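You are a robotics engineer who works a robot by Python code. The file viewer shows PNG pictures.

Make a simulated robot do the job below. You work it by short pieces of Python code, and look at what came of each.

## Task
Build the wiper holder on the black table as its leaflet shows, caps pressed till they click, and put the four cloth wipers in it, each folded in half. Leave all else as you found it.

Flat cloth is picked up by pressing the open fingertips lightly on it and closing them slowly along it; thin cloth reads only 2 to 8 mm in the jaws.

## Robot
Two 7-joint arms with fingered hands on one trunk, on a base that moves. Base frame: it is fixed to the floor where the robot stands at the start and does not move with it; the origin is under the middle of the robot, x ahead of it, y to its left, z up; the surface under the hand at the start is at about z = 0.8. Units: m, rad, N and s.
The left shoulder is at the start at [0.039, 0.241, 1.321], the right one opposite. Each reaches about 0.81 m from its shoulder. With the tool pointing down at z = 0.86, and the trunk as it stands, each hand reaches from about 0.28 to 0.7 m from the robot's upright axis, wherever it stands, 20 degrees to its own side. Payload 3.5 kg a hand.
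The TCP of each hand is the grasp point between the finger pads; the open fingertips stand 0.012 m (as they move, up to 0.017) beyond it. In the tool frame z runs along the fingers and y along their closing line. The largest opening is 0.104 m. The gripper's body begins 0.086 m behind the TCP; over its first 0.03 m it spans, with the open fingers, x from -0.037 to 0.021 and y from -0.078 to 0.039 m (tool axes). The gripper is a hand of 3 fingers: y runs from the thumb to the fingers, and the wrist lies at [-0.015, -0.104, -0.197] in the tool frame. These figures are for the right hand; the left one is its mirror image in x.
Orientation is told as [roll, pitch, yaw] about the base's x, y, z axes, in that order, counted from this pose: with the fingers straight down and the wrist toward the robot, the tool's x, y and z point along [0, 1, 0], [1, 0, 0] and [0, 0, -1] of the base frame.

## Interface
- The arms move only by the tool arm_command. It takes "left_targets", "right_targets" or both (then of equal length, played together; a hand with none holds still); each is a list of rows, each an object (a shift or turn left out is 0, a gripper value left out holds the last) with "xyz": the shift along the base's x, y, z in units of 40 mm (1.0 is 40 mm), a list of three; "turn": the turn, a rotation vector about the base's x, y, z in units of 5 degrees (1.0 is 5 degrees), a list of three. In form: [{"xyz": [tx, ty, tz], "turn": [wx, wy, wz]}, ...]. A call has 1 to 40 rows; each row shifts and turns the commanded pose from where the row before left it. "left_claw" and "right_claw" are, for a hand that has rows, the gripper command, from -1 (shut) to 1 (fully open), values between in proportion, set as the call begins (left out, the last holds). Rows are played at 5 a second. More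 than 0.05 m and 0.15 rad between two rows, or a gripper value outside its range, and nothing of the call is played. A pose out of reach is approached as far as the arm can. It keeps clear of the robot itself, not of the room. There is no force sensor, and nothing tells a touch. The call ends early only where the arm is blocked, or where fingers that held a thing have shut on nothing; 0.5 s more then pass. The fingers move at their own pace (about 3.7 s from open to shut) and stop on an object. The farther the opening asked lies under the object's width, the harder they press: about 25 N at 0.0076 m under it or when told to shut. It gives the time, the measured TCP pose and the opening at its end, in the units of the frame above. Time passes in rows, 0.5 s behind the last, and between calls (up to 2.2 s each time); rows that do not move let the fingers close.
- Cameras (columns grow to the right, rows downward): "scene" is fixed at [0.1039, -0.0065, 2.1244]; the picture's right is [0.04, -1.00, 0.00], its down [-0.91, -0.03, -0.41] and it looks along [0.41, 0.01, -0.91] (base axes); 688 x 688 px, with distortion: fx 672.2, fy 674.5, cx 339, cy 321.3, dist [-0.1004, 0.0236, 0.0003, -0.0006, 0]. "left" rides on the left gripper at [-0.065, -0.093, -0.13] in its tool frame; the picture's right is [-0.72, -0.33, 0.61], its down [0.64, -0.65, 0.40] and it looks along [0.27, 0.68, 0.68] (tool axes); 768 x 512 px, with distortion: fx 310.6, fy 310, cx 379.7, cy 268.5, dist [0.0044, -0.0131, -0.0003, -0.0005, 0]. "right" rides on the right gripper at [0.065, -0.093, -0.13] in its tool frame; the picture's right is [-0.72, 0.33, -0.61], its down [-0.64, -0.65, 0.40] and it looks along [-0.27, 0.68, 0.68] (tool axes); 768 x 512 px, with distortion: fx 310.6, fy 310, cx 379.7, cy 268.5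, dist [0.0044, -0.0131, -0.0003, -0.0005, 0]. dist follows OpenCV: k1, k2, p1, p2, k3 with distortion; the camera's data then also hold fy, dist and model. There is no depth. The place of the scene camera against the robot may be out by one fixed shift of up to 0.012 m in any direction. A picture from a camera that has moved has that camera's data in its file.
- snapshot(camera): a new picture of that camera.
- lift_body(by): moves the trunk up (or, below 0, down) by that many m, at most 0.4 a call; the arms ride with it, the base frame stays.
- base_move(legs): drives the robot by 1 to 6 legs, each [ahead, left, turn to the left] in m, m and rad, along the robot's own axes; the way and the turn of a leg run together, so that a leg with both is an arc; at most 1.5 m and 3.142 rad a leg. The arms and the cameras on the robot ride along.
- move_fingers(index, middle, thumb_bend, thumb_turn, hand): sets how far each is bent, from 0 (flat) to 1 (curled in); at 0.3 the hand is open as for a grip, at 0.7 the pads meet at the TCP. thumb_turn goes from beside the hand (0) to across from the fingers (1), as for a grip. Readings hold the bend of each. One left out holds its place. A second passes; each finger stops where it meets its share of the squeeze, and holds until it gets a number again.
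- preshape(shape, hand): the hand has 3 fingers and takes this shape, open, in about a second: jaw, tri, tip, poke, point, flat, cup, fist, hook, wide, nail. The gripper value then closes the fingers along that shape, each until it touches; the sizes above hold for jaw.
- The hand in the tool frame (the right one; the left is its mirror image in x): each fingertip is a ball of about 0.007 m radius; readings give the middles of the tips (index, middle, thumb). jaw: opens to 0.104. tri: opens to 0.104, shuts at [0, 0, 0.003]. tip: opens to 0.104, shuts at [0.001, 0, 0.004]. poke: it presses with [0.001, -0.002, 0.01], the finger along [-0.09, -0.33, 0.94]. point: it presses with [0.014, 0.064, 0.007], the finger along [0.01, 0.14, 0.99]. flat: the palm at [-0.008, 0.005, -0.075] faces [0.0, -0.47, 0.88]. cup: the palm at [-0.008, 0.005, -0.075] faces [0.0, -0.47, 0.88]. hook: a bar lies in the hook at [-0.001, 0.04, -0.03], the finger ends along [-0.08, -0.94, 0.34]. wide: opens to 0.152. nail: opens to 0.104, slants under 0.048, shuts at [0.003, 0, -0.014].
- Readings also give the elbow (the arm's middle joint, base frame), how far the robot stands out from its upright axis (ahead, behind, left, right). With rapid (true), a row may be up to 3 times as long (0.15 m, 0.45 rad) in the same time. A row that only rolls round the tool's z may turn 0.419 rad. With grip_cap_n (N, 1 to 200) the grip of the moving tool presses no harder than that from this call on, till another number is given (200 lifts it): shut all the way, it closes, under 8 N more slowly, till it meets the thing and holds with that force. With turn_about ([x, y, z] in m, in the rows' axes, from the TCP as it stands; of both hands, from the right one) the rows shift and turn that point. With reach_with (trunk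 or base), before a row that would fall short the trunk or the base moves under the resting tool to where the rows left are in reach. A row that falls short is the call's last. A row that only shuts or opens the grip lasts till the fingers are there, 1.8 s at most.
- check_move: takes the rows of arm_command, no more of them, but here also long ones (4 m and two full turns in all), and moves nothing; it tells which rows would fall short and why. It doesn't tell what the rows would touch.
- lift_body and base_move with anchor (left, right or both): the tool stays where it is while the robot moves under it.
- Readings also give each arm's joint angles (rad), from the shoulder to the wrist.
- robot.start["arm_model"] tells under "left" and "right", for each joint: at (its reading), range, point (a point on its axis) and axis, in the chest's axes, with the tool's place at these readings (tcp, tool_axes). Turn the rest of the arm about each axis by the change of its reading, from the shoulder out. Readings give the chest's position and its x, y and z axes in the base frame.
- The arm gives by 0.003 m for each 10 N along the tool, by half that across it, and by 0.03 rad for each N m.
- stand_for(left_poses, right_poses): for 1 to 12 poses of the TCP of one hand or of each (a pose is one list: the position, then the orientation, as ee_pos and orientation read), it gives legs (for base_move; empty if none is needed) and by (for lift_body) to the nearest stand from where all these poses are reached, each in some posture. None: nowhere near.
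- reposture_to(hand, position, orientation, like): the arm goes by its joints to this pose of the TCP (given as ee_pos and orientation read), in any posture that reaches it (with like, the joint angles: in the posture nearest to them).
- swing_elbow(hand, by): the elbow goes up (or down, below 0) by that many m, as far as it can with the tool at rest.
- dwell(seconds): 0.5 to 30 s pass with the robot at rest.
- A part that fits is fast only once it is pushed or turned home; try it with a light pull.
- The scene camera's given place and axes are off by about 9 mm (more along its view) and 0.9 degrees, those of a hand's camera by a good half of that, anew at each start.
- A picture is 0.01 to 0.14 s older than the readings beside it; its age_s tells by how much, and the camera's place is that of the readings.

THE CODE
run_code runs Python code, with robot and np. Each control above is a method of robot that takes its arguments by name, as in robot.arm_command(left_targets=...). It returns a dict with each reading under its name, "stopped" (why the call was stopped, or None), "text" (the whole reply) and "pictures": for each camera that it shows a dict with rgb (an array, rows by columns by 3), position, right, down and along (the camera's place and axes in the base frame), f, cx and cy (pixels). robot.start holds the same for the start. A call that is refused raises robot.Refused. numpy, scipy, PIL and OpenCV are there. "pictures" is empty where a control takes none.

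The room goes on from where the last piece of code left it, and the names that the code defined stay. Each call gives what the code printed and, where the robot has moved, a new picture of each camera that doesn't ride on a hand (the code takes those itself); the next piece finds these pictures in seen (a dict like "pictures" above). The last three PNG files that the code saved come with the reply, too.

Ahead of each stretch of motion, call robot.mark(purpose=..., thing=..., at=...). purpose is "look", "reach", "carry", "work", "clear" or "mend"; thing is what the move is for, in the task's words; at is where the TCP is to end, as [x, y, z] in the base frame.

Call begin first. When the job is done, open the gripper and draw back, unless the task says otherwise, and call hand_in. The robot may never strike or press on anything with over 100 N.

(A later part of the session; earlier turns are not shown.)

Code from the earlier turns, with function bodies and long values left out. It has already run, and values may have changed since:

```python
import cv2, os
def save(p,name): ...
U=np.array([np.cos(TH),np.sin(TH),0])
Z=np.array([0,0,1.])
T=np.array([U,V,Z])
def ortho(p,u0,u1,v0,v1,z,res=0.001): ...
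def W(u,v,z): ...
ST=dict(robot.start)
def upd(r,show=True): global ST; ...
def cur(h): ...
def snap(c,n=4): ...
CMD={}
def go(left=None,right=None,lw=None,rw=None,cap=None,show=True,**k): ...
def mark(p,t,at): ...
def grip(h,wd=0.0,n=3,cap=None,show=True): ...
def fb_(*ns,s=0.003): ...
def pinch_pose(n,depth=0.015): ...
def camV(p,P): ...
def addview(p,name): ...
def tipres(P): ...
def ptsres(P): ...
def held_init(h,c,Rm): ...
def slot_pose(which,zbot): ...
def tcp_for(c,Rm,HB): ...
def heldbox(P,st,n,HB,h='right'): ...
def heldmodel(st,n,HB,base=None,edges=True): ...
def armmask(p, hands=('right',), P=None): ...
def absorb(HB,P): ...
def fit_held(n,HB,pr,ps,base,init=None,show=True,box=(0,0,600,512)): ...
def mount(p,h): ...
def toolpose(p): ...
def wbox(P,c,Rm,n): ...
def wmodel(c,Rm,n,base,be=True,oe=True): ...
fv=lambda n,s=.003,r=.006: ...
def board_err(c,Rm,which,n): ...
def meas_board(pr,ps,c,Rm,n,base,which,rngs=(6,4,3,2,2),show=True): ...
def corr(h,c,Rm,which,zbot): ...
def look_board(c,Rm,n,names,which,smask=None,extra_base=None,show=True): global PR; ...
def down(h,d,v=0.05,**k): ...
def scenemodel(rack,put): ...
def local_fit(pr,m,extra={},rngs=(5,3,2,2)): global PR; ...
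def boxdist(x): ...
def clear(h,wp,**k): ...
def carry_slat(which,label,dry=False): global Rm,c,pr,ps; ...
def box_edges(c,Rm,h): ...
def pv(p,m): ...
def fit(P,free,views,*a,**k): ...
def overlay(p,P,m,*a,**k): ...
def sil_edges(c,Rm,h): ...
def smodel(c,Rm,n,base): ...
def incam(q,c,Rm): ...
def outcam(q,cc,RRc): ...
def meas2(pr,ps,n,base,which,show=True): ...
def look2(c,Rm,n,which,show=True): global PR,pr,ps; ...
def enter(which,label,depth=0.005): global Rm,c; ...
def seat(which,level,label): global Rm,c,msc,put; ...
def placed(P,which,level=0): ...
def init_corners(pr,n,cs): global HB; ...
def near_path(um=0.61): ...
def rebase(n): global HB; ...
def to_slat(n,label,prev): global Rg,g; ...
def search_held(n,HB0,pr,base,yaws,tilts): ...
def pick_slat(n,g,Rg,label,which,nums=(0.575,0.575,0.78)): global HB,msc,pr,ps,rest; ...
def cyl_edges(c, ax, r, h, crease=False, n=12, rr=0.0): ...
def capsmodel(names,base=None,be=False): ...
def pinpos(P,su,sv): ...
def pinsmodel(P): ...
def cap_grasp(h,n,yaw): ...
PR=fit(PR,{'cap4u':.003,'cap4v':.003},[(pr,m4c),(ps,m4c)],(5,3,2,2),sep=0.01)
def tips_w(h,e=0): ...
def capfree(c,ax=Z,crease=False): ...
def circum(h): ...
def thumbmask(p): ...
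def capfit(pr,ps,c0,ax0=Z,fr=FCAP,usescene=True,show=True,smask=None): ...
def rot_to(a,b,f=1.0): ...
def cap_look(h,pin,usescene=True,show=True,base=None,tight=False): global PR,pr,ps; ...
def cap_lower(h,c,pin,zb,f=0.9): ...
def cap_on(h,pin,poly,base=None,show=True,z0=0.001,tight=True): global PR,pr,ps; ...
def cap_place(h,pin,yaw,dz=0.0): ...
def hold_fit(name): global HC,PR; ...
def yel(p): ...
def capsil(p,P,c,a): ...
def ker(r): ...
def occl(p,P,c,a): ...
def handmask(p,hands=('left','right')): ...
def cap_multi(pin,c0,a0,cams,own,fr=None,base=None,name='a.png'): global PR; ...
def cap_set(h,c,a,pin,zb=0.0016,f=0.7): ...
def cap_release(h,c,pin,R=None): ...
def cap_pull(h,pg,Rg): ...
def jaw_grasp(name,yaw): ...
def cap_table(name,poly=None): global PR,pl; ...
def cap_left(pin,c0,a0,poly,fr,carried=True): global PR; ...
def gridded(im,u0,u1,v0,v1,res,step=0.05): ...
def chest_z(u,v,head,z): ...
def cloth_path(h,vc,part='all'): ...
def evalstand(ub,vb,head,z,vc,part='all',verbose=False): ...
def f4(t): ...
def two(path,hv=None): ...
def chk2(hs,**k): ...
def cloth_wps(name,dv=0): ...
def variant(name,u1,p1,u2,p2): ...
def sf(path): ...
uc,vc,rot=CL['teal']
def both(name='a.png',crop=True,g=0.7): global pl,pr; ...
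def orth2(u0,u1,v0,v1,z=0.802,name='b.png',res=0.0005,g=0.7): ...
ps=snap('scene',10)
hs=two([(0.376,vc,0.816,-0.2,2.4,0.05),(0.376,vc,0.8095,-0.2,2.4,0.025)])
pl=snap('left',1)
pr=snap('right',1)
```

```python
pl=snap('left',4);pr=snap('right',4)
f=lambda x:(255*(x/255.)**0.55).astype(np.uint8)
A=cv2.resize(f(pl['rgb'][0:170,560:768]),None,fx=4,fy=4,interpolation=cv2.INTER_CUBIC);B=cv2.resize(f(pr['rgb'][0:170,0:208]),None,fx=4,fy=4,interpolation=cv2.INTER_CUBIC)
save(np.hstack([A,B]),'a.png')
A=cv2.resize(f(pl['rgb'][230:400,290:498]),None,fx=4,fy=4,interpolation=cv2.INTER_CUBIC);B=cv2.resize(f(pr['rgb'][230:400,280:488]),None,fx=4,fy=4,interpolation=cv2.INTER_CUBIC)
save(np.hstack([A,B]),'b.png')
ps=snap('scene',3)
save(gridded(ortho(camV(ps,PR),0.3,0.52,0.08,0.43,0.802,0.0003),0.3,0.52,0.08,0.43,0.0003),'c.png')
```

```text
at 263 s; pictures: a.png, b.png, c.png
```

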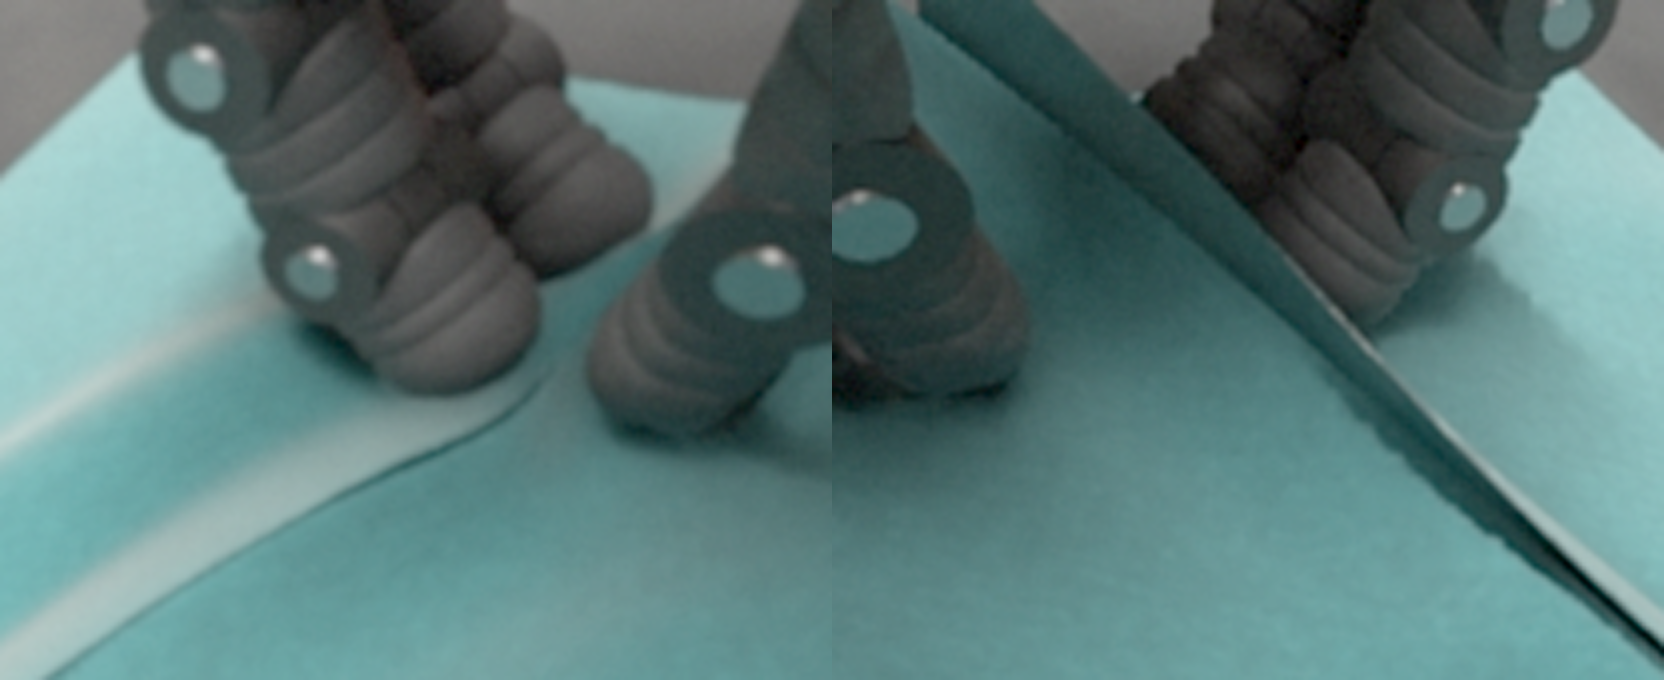

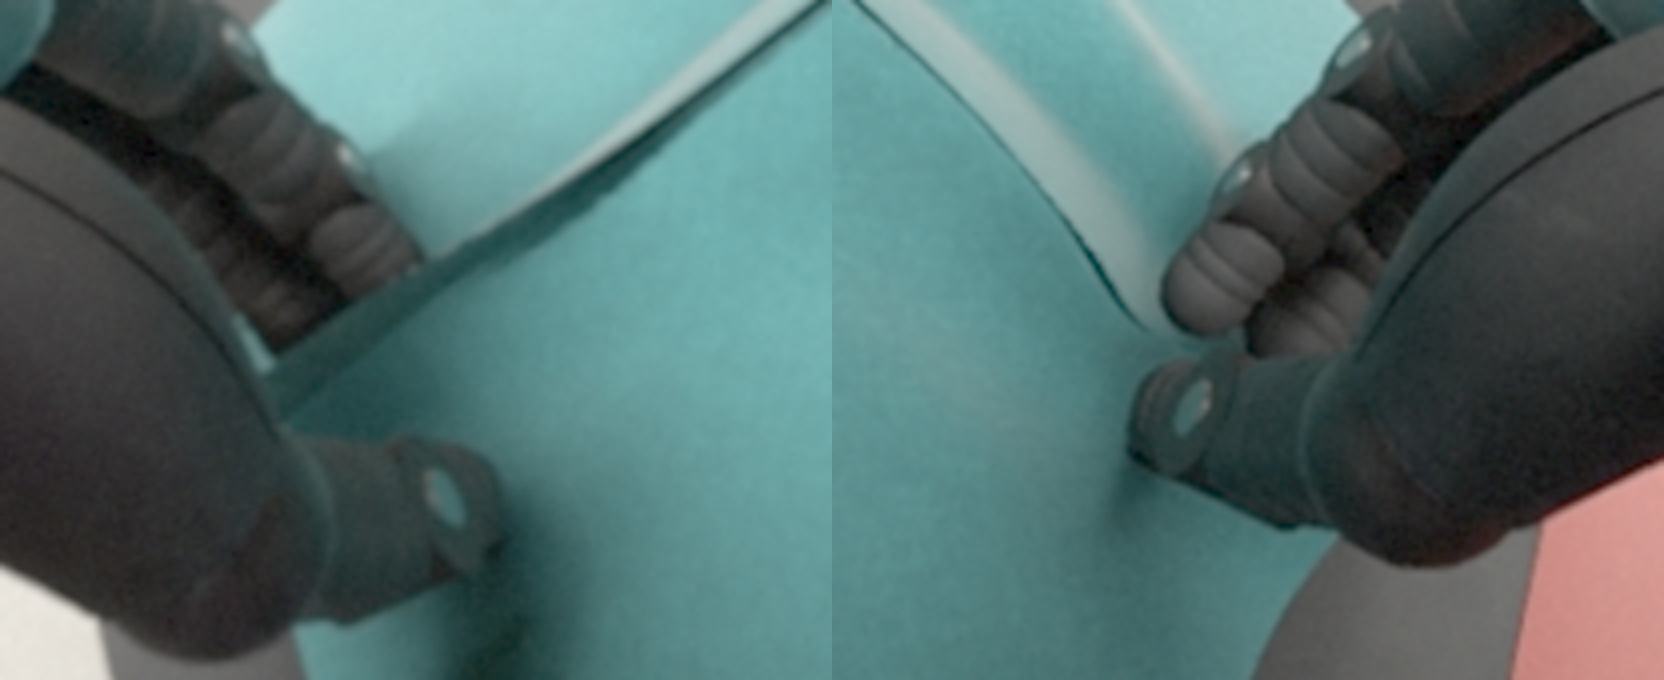

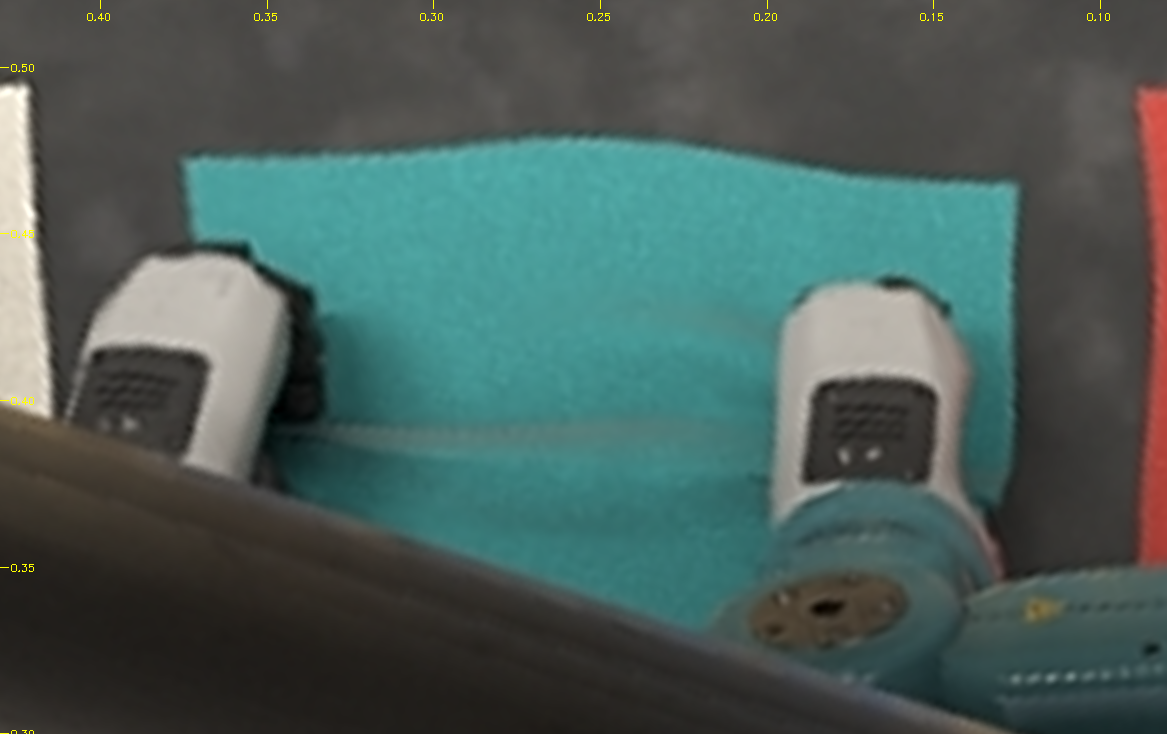

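```python
def look3(u0=0.24,u1=0.52,v0=0.08,v1=0.43,n=2):
    global pl,pr,ps
    pl=snap('left',n);pr=snap('right',n);ps=snap('scene',n)
    orth2(u0,u1,v0,v1)
    f=lambda x:(255*(x/255.)**0.55).astype(np.uint8)
    A=cv2.resize(f(pl['rgb'][0:170,560:768]),None,fx=3,fy=3,interpolation=cv2.INTER_CUBIC);B=cv2.resize(f(pr['rgb'][0:170,0:208]),None,fx=3,fy=3,interpolation=cv2.INTER_CUBIC)
    C=cv2.resize(f(pl['rgb'][230:400,290:498]),None,fx=3,fy=3,interpolation=cv2.INTER_CUBIC);D=cv2.resize(f(pr['rgb'][230:400,280:488]),None,fx=3,fy=3,interpolation=cv2.INTER_CUBIC)
    save(np.vstack([np.hstack([B,A]),np.hstack([C,D])]),'a.png')
grip(('left','right'),0.05,n=1)
look3()
```

```text
left t 264.6 w 0.0498 tips [[-0.0053, 0.0324, 0.004], [0.0115, 0.0316, 0.0042], [-0.0001, -0.0323, 0.0032]] uvz [0.3806 0.3443 0.8117] None
right t 264.6 w 0.0307 tips [[0.0053, 0.0186, 0.0036], [-0.0105, 0.0251, 0.003], [0.0014, -0.0133, 0.0009]] uvz [0.3717 0.1639 0.8112] None
at 265 s; pictures: scene, b.png, a.png
```

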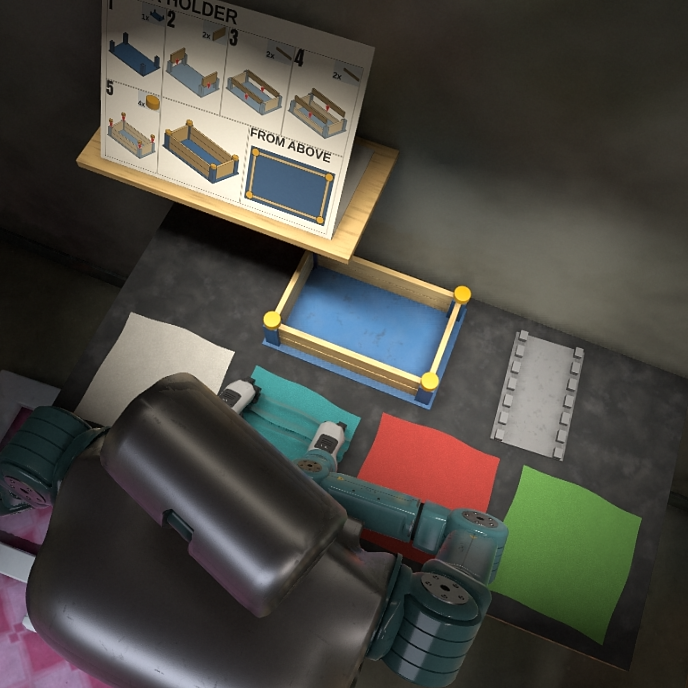

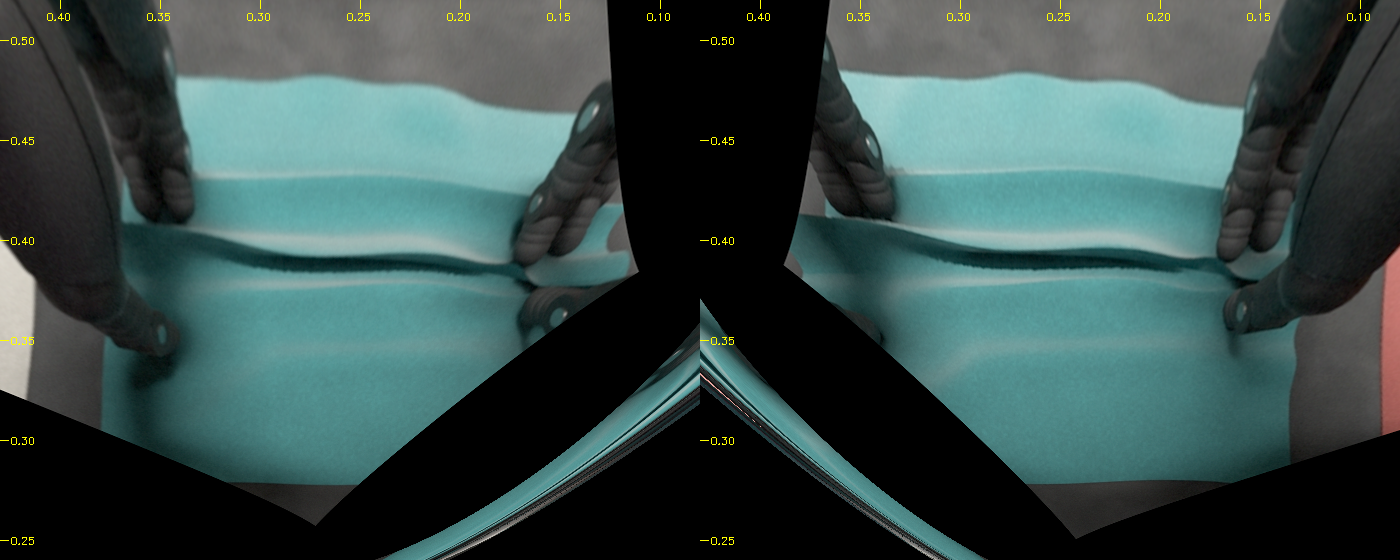

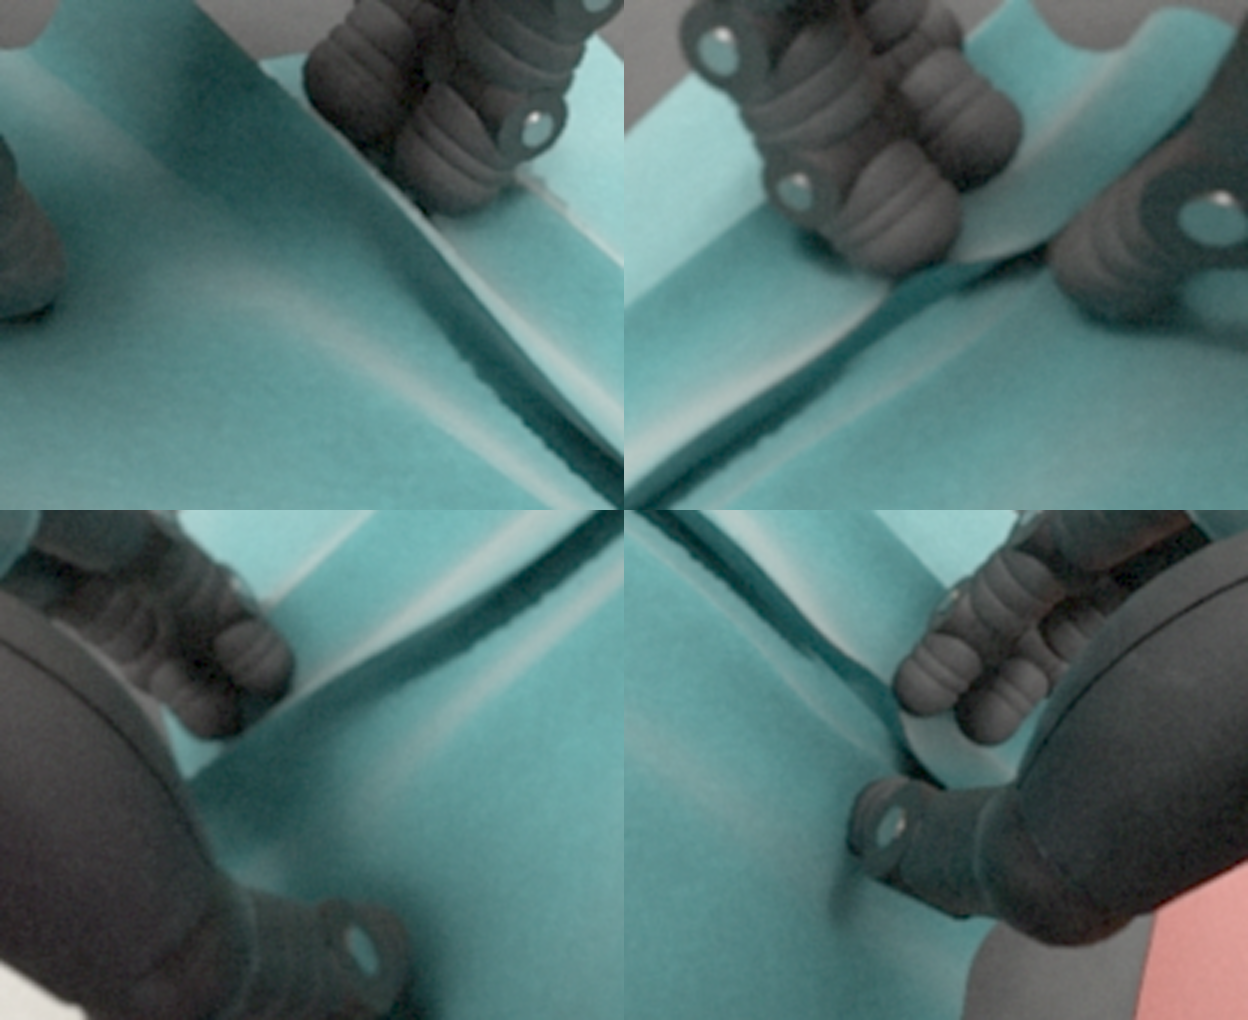

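```python
upd(robot.dwell(seconds=0.5),False)
for h in('left','right'):print(h,ST[h+'_gripper_width'],ST[h+'_fingertips'],T@cur(h)[0])
look3()
```

```text
left 0.0492 [[-0.0053, 0.0324, 0.004], [0.0115, 0.0316, 0.0042], [-0.0001, -0.0323, 0.0032]] [0.3805 0.3438 0.8123]
right 0.0271 [[0.005, 0.0205, 0.0041], [-0.0107, 0.0235, 0.0038], [0.0, -0.0176, 0.0026]] [0.3728 0.1639 0.8122]
at 265 s; pictures: scene, b.png, a.png
```

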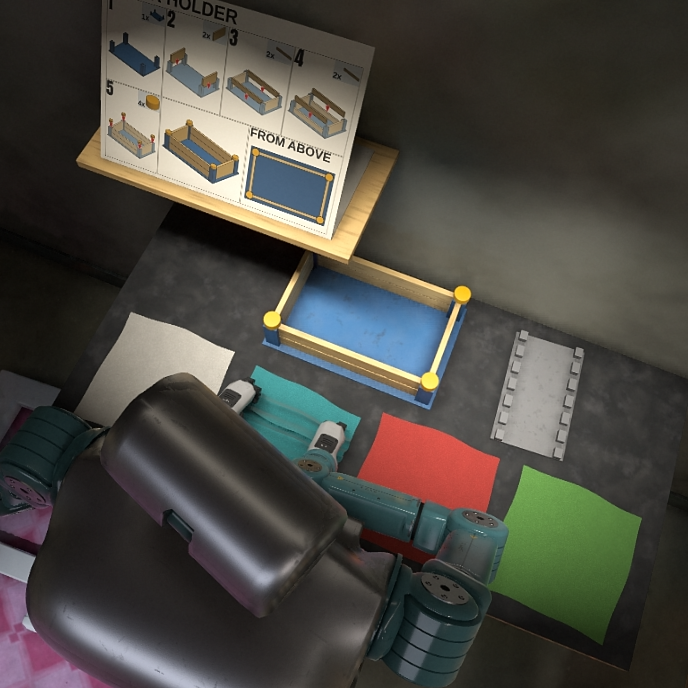

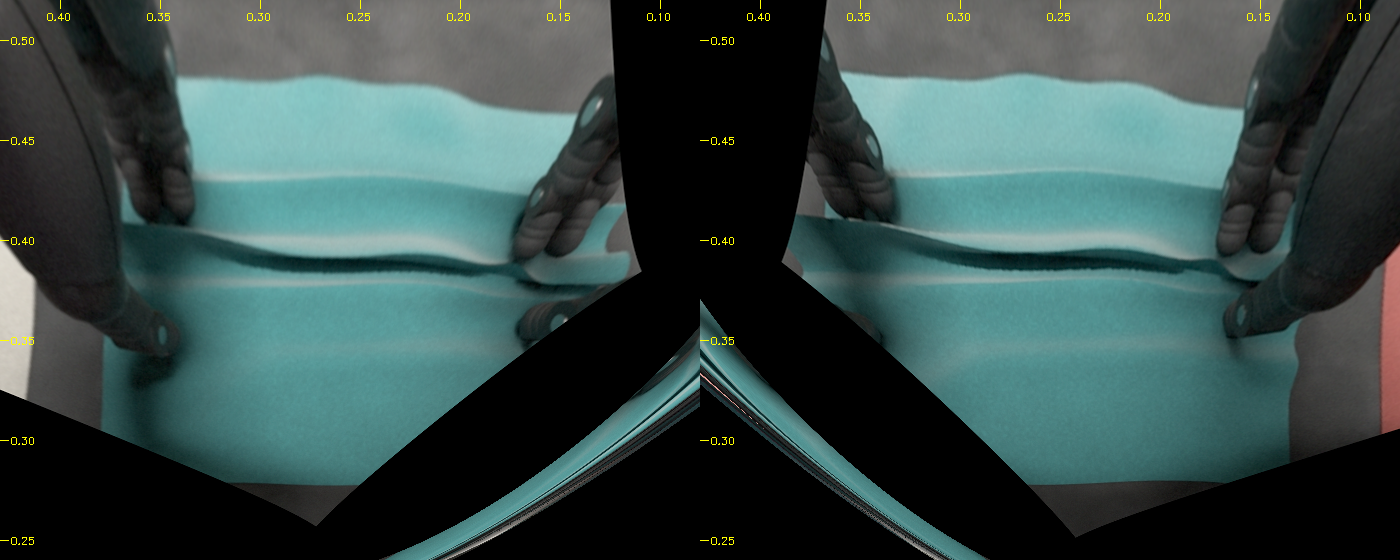

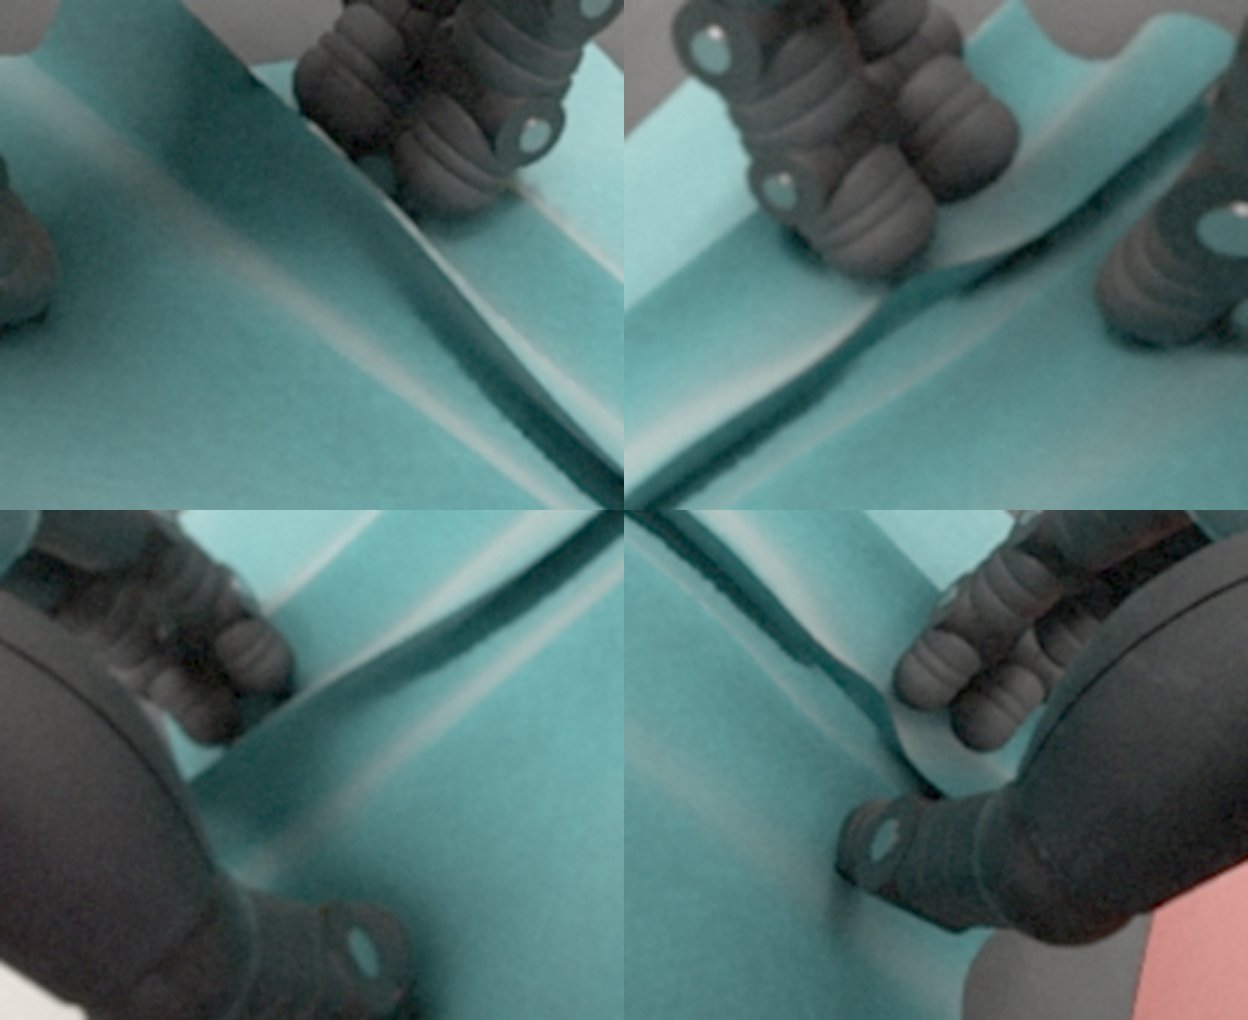

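```python
pL,RL=CMD['left'];pR,RR=CMD['right']
wl=[(pL+Z*0.0015+U*0.002,RL,0.012),(pL+Z*0.0015+U*0.012,RL,0.01)]
wr=[(pR+Z*0.0013+U*0.004,RR,0.02),(pR+Z*0.0013+U*0.012,RR,0.016),(pR+Z*0.0013+U*0.0121,RR,0.0002)]
go(left=wl,right=wr,sm=1,lw=0.0,rw=0.0,hold=1)
for h in('left','right'):print(h,ST[h+'_gripper_width'],ST[h+'_fingertips'],T@cur(h)[0])
look3()
```

```text
left t 267.4 n 8 uvz [0.3919 0.3435 0.8125] err mm [ 0.1 -0.4  1.5] rot err deg [-0.12 -0.2   0.14] w 0.0079 el [0.09 0.56 1.06] q [-0.17  0.55 -0.69  2.04 -0.24 -1.06  0.92]
right t 267.4 n 8 uvz [0.3843 0.1639 0.8131] err mm [-0.1 -0.2  2.3] rot err deg [-0.18 -0.08  0.25] w 0.0106 el [ 0.28 -0.12  1.06] q [ 0.59  0.28 -1.66  1.78 -0.13 -1.53  1.69]
left 0.0079 [[-0.0055, 0.0094, 0.0041], [0.011, 0.0055, 0.0045], [-0.0001, -0.0135, 0.0031]] [0.3919 0.3435 0.8125]
right 0.0106 [[0.0066, 0.0127, 0.0028], [-0.0108, 0.0102, 0.002], [0.0011, 0.0003, -0.0014]] [0.3843 0.1639 0.8131]
at 268 s; pictures: scene, b.png, a.png
```

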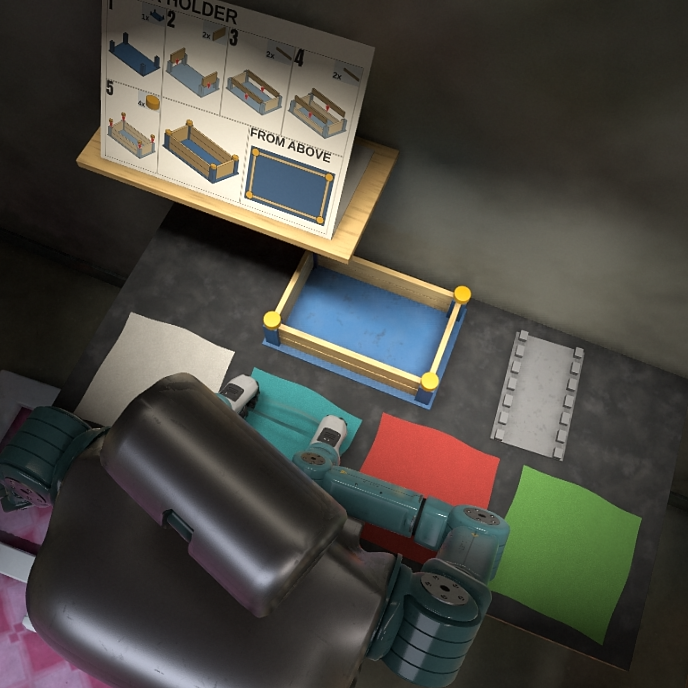

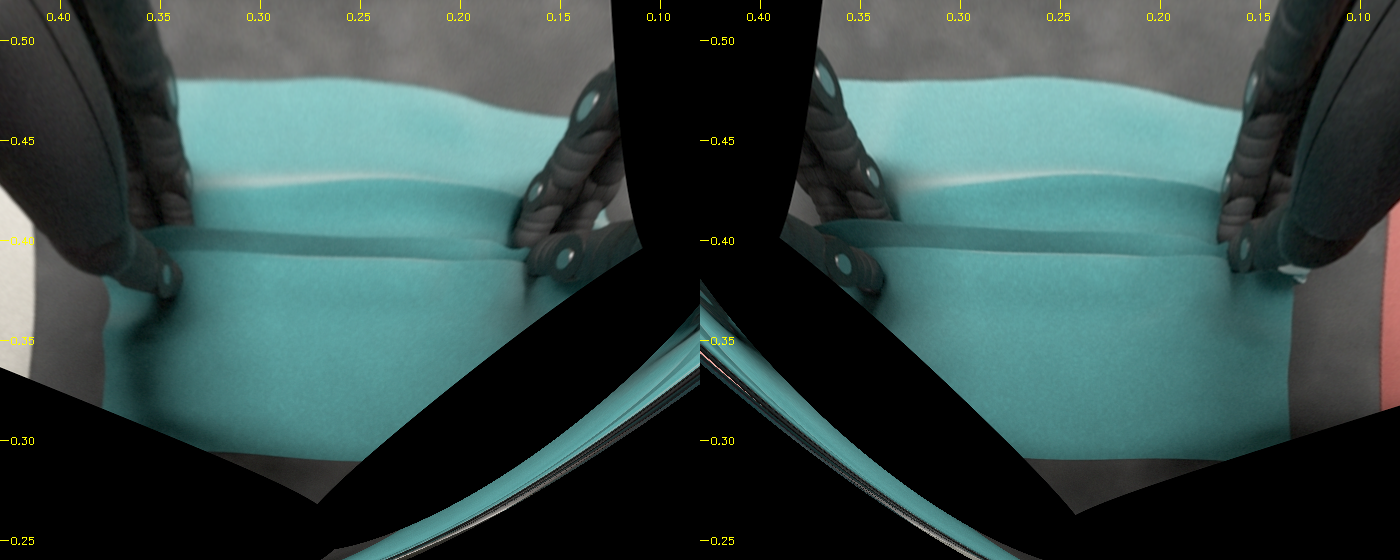

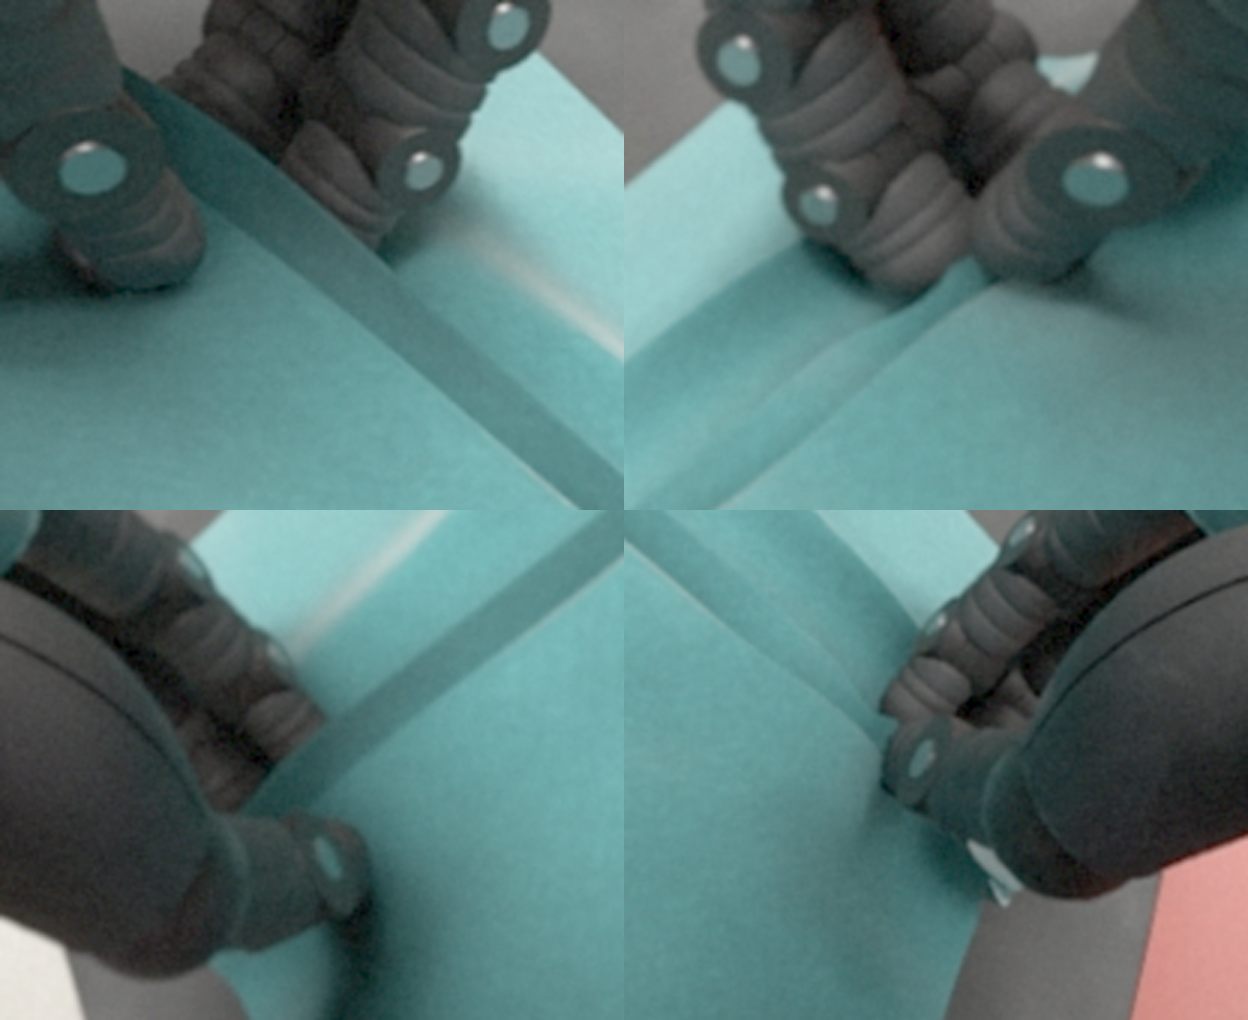

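```python
upd(robot.dwell(seconds=0.7),False)
for h in('left','right'):print(h,ST[h+'_gripper_width'],ST[h+'_fingertips'],T@cur(h)[0])
look3()
```

```text
left 0.0 [[-0.0053, 0.001, 0.0039], [0.0113, -0.0018, 0.004], [-0.0003, -0.0115, 0.0031]] [0.3913 0.3429 0.814 ]
right 0.0073 [[0.0013, 0.0133, 0.0041], [-0.0109, 0.009, 0.0011], [-0.0007, 0.0006, -0.0008]] [0.384  0.1643 0.8136]
at 270 s; pictures: scene, b.png, a.png
```

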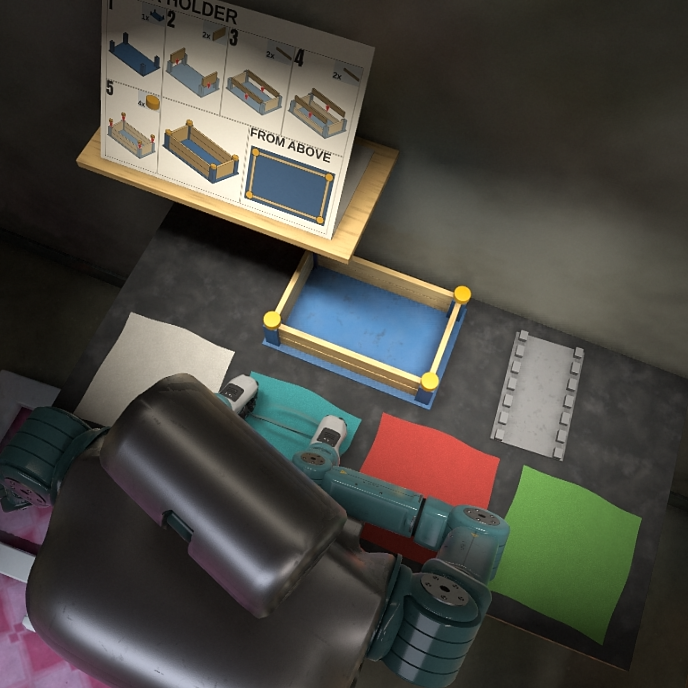

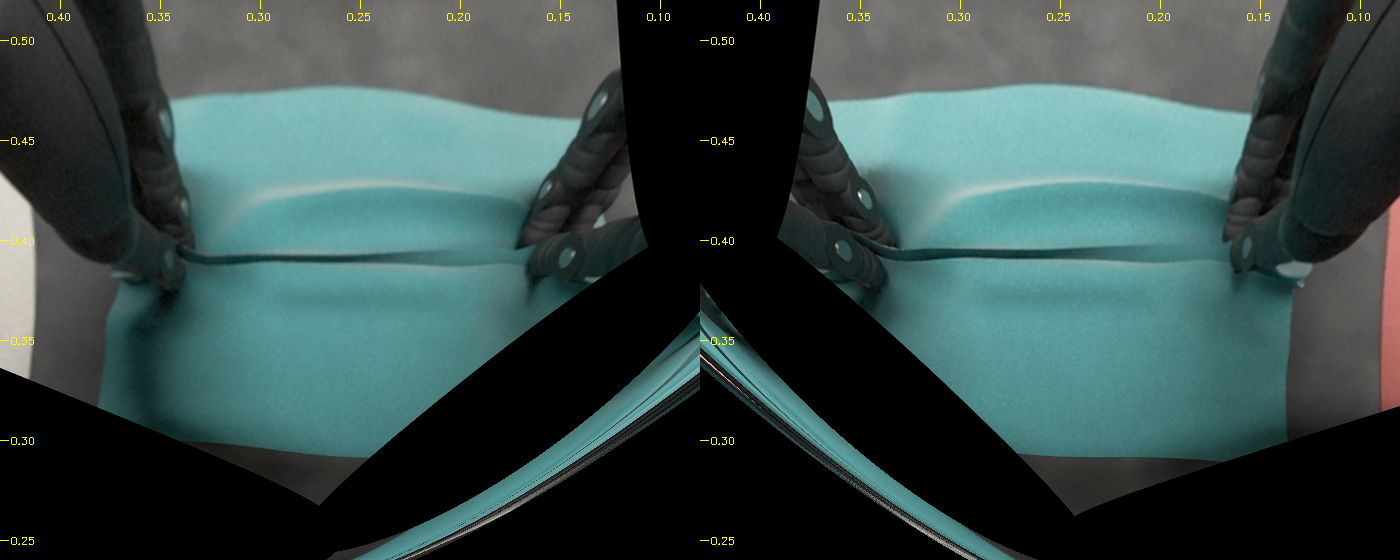

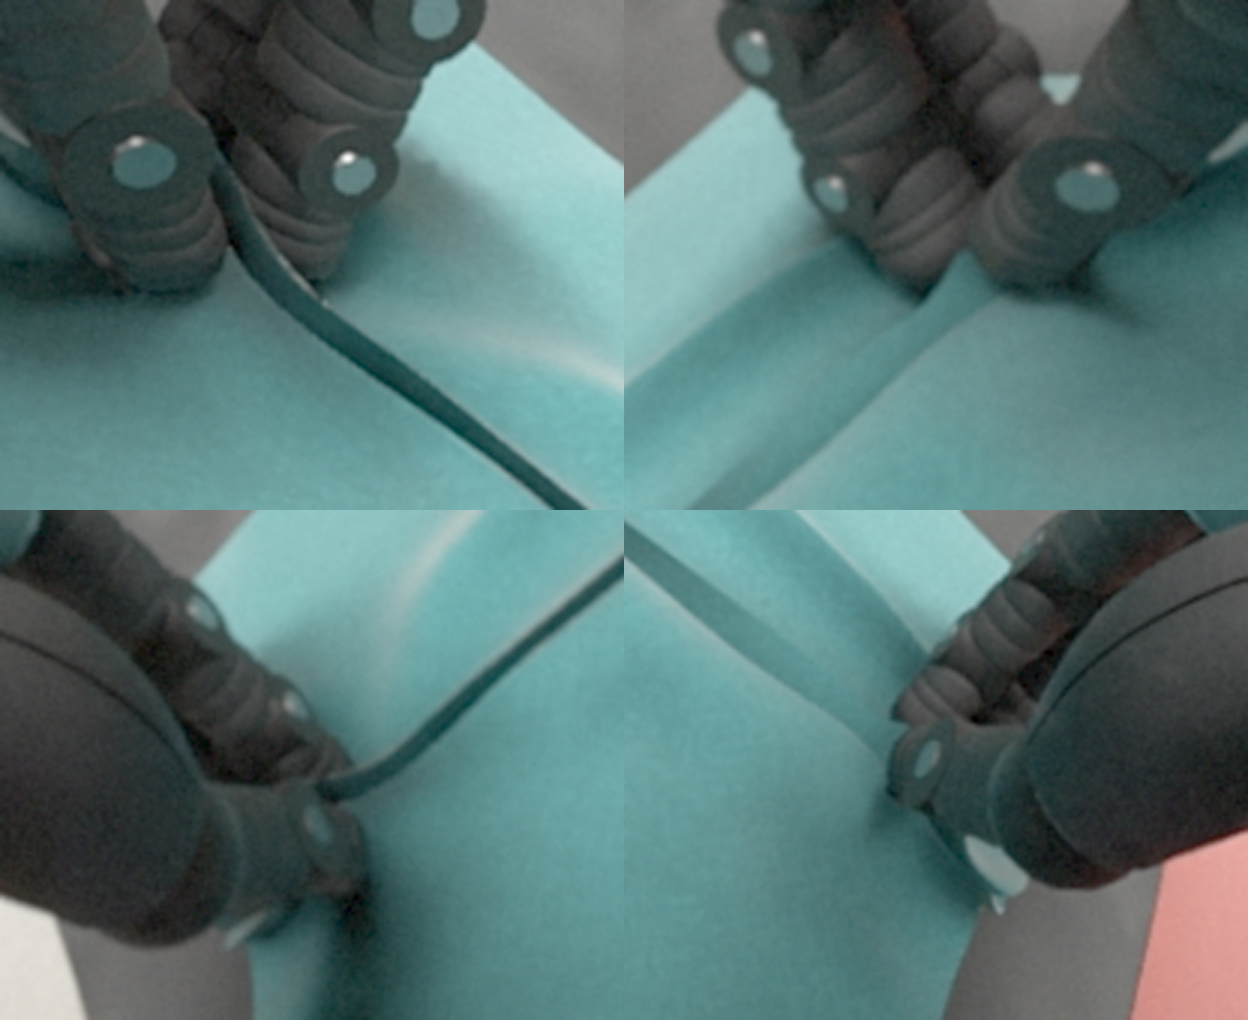

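```python
pL,RL=CMD['left'];pR,RR=CMD['right']
mark('work','cloth wiper',pR+Z*0.035)
go(left=[(pL+Z*0.035,RL)],right=[(pR+Z*0.035,RR)],v=0.05,sm=2)
for h in('left','right'):print(h,ST[h+'_gripper_width'],ST[h+'_fingertips'],T@cur(h)[0])
look3();save(np.hstack([pl['rgb'],pr['rgb']]),'b.png')
```

```text
left t 271.2 n 5 uvz [0.3925 0.3439 0.8477] err mm [ 0.7 -0.   1.7] rot err deg [-0.24 -0.19  0.02] w 0.0 el [0.1  0.57 1.06] q [-0.16  0.58 -0.67  2.17 -0.2  -1.18  0.89]
right t 271.2 n 5 uvz [0.3841 0.1641 0.8475] err mm [-0.2 -0.   1.7] rot err deg [-0.12 -0.02  0.25] w 0.0073 el [ 0.28 -0.13  1.07] q [ 0.62  0.29 -1.64  1.9  -0.09 -1.64  1.66]
left 0.0 [[-0.0061, 0.0015, 0.004], [0.0113, -0.0018, 0.004], [-0.0003, -0.0115, 0.0031]] [0.3925 0.3439 0.8477]
right 0.0073 [[0.0022, 0.0144, 0.0042], [-0.0107, 0.0091, 0.0034], [-0.0007, 0.0006, -0.0008]] [0.3841 0.1641 0.8475]
at 271 s; pictures: scene, a.png, b.png
```

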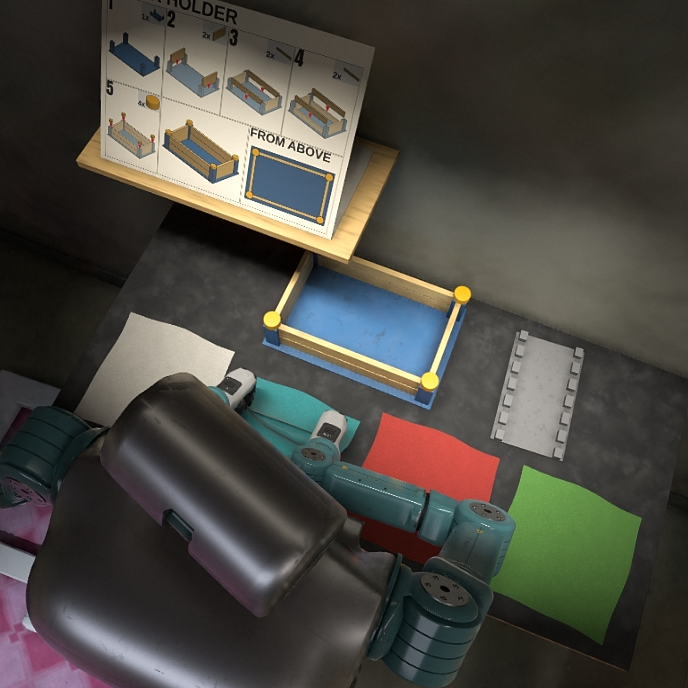

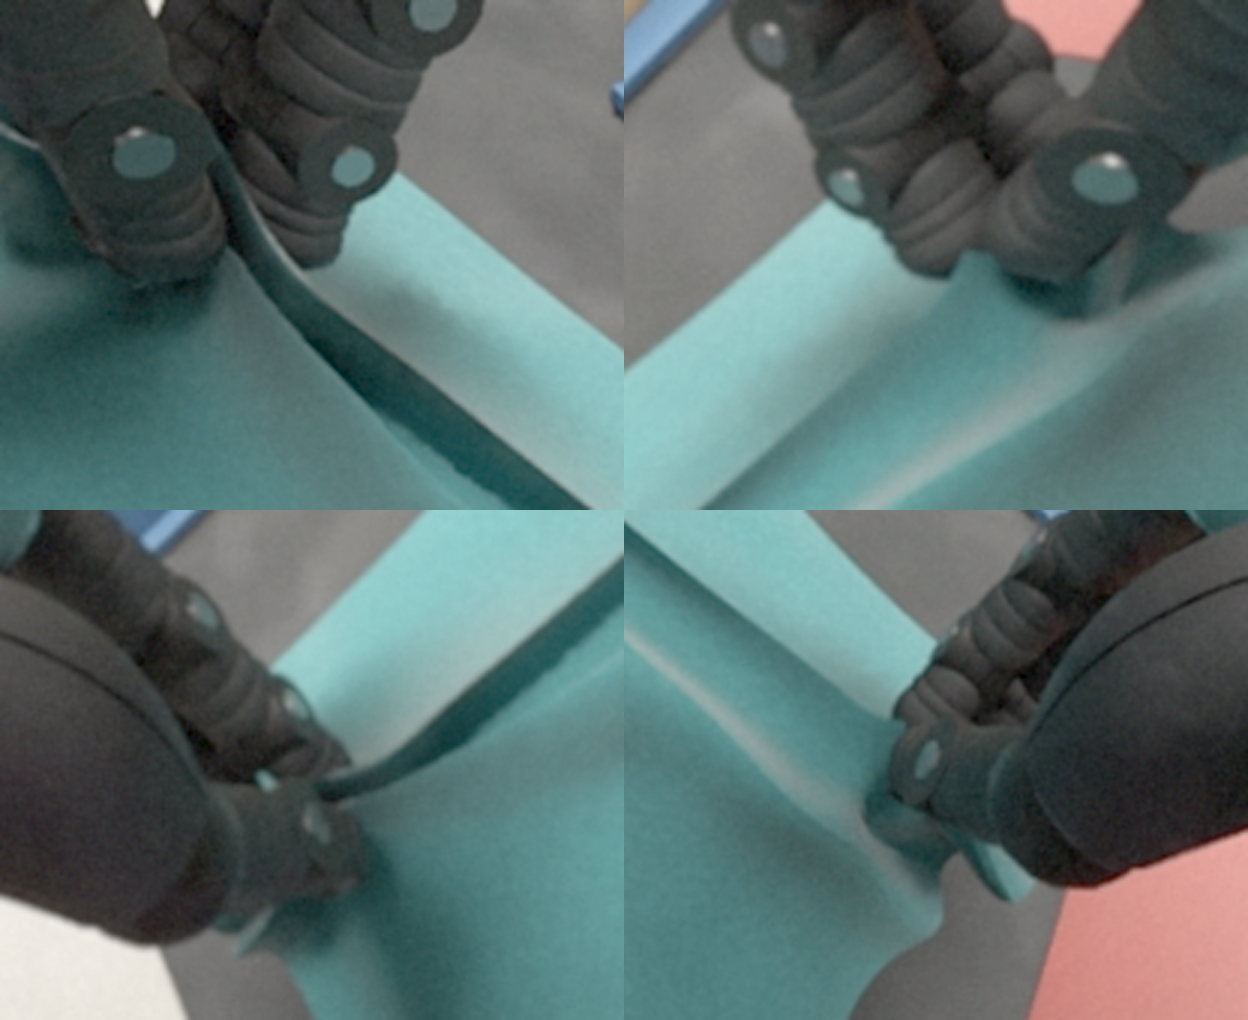

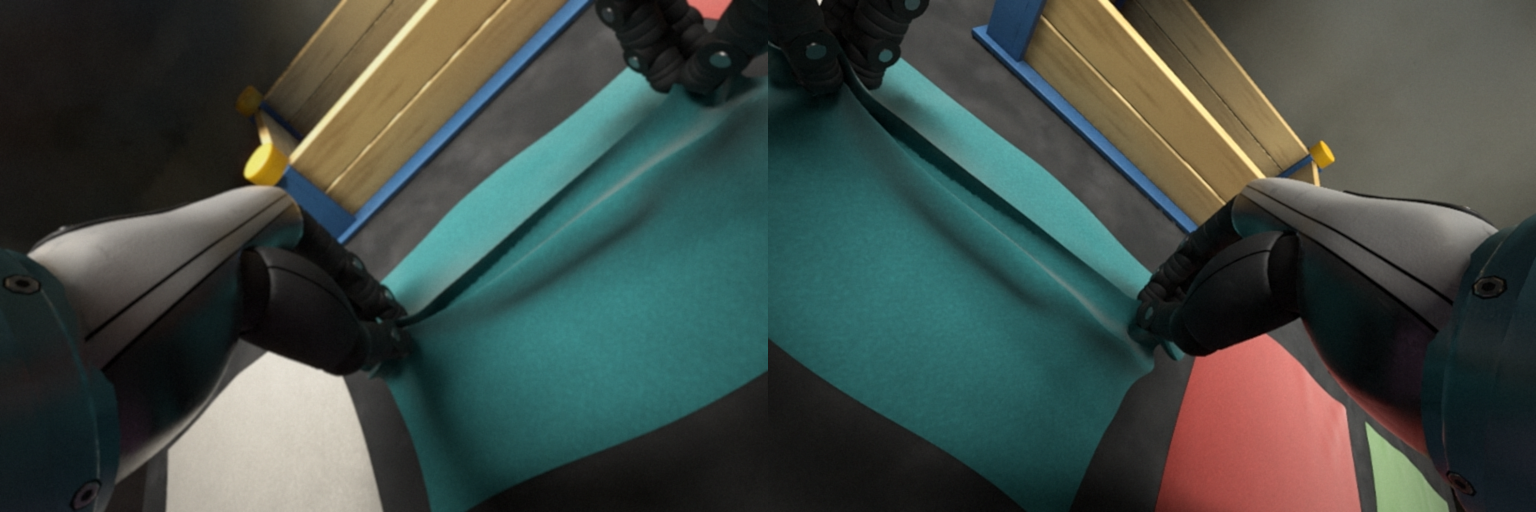

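```python
hs=two([(0.40,0.254,0.89,0,2.4),(0.43,0.24,0.945,2,1.2),(0.47,0.19,0.965,6,0)])
chk2(hs,v=0.1)
mark('carry','cloth wiper',hs['right'][-1][0])
go(**hs,v=0.1)
for h in('left','right'):print(h,ST[h+'_gripper_width'],ST[h+'_fingertips'],T@cur(h)[0])
pl=snap('left',2);pr=snap('right',2);ps=snap('scene',2)
f=lambda x:(255*(x/255.)**0.7).astype(np.uint8)
save(f(np.hstack([pl['rgb'],pr['rgb']])),'b.png')
save(cv2.resize(ps['rgb'][280:480,220:440],None,fx=4,fy=4,interpolation=cv2.INTER_CUBIC),'a.png')
```

```text
11 rows; ['every row is in reach']
left t 273.9 n 11 uvz [0.47   0.28   0.9668] err mm [-0.  -0.   1.8] rot err deg [-0.17 -0.02 -0.28] w 0.0 el [0.19 0.5  1.03] q [ 0.18  0.33 -0.74  2.26 -0.19 -1.59  0.78]
right t 273.9 n 11 uvz [0.4694 0.0996 0.9666] err mm [-0.6 -0.4  1.6] rot err deg [-0.    0.1   0.14] w 0.0069 el [ 0.32 -0.19  1.13] q [ 0.85  0.53 -1.45  2.2   0.11 -1.67  1.47]
left 0.0 [[-0.0061, 0.0015, 0.004], [0.011, -0.0008, 0.0044], [-0.0003, -0.0115, 0.0031]] [0.47   0.28   0.9668]
right 0.0069 [[0.002, 0.0137, 0.0045], [-0.0107, 0.0091, 0.0034], [-0.0007, 0.0006, -0.0008]] [0.4694 0.0996 0.9666]
at 274 s; pictures: scene, b.png, a.png
```

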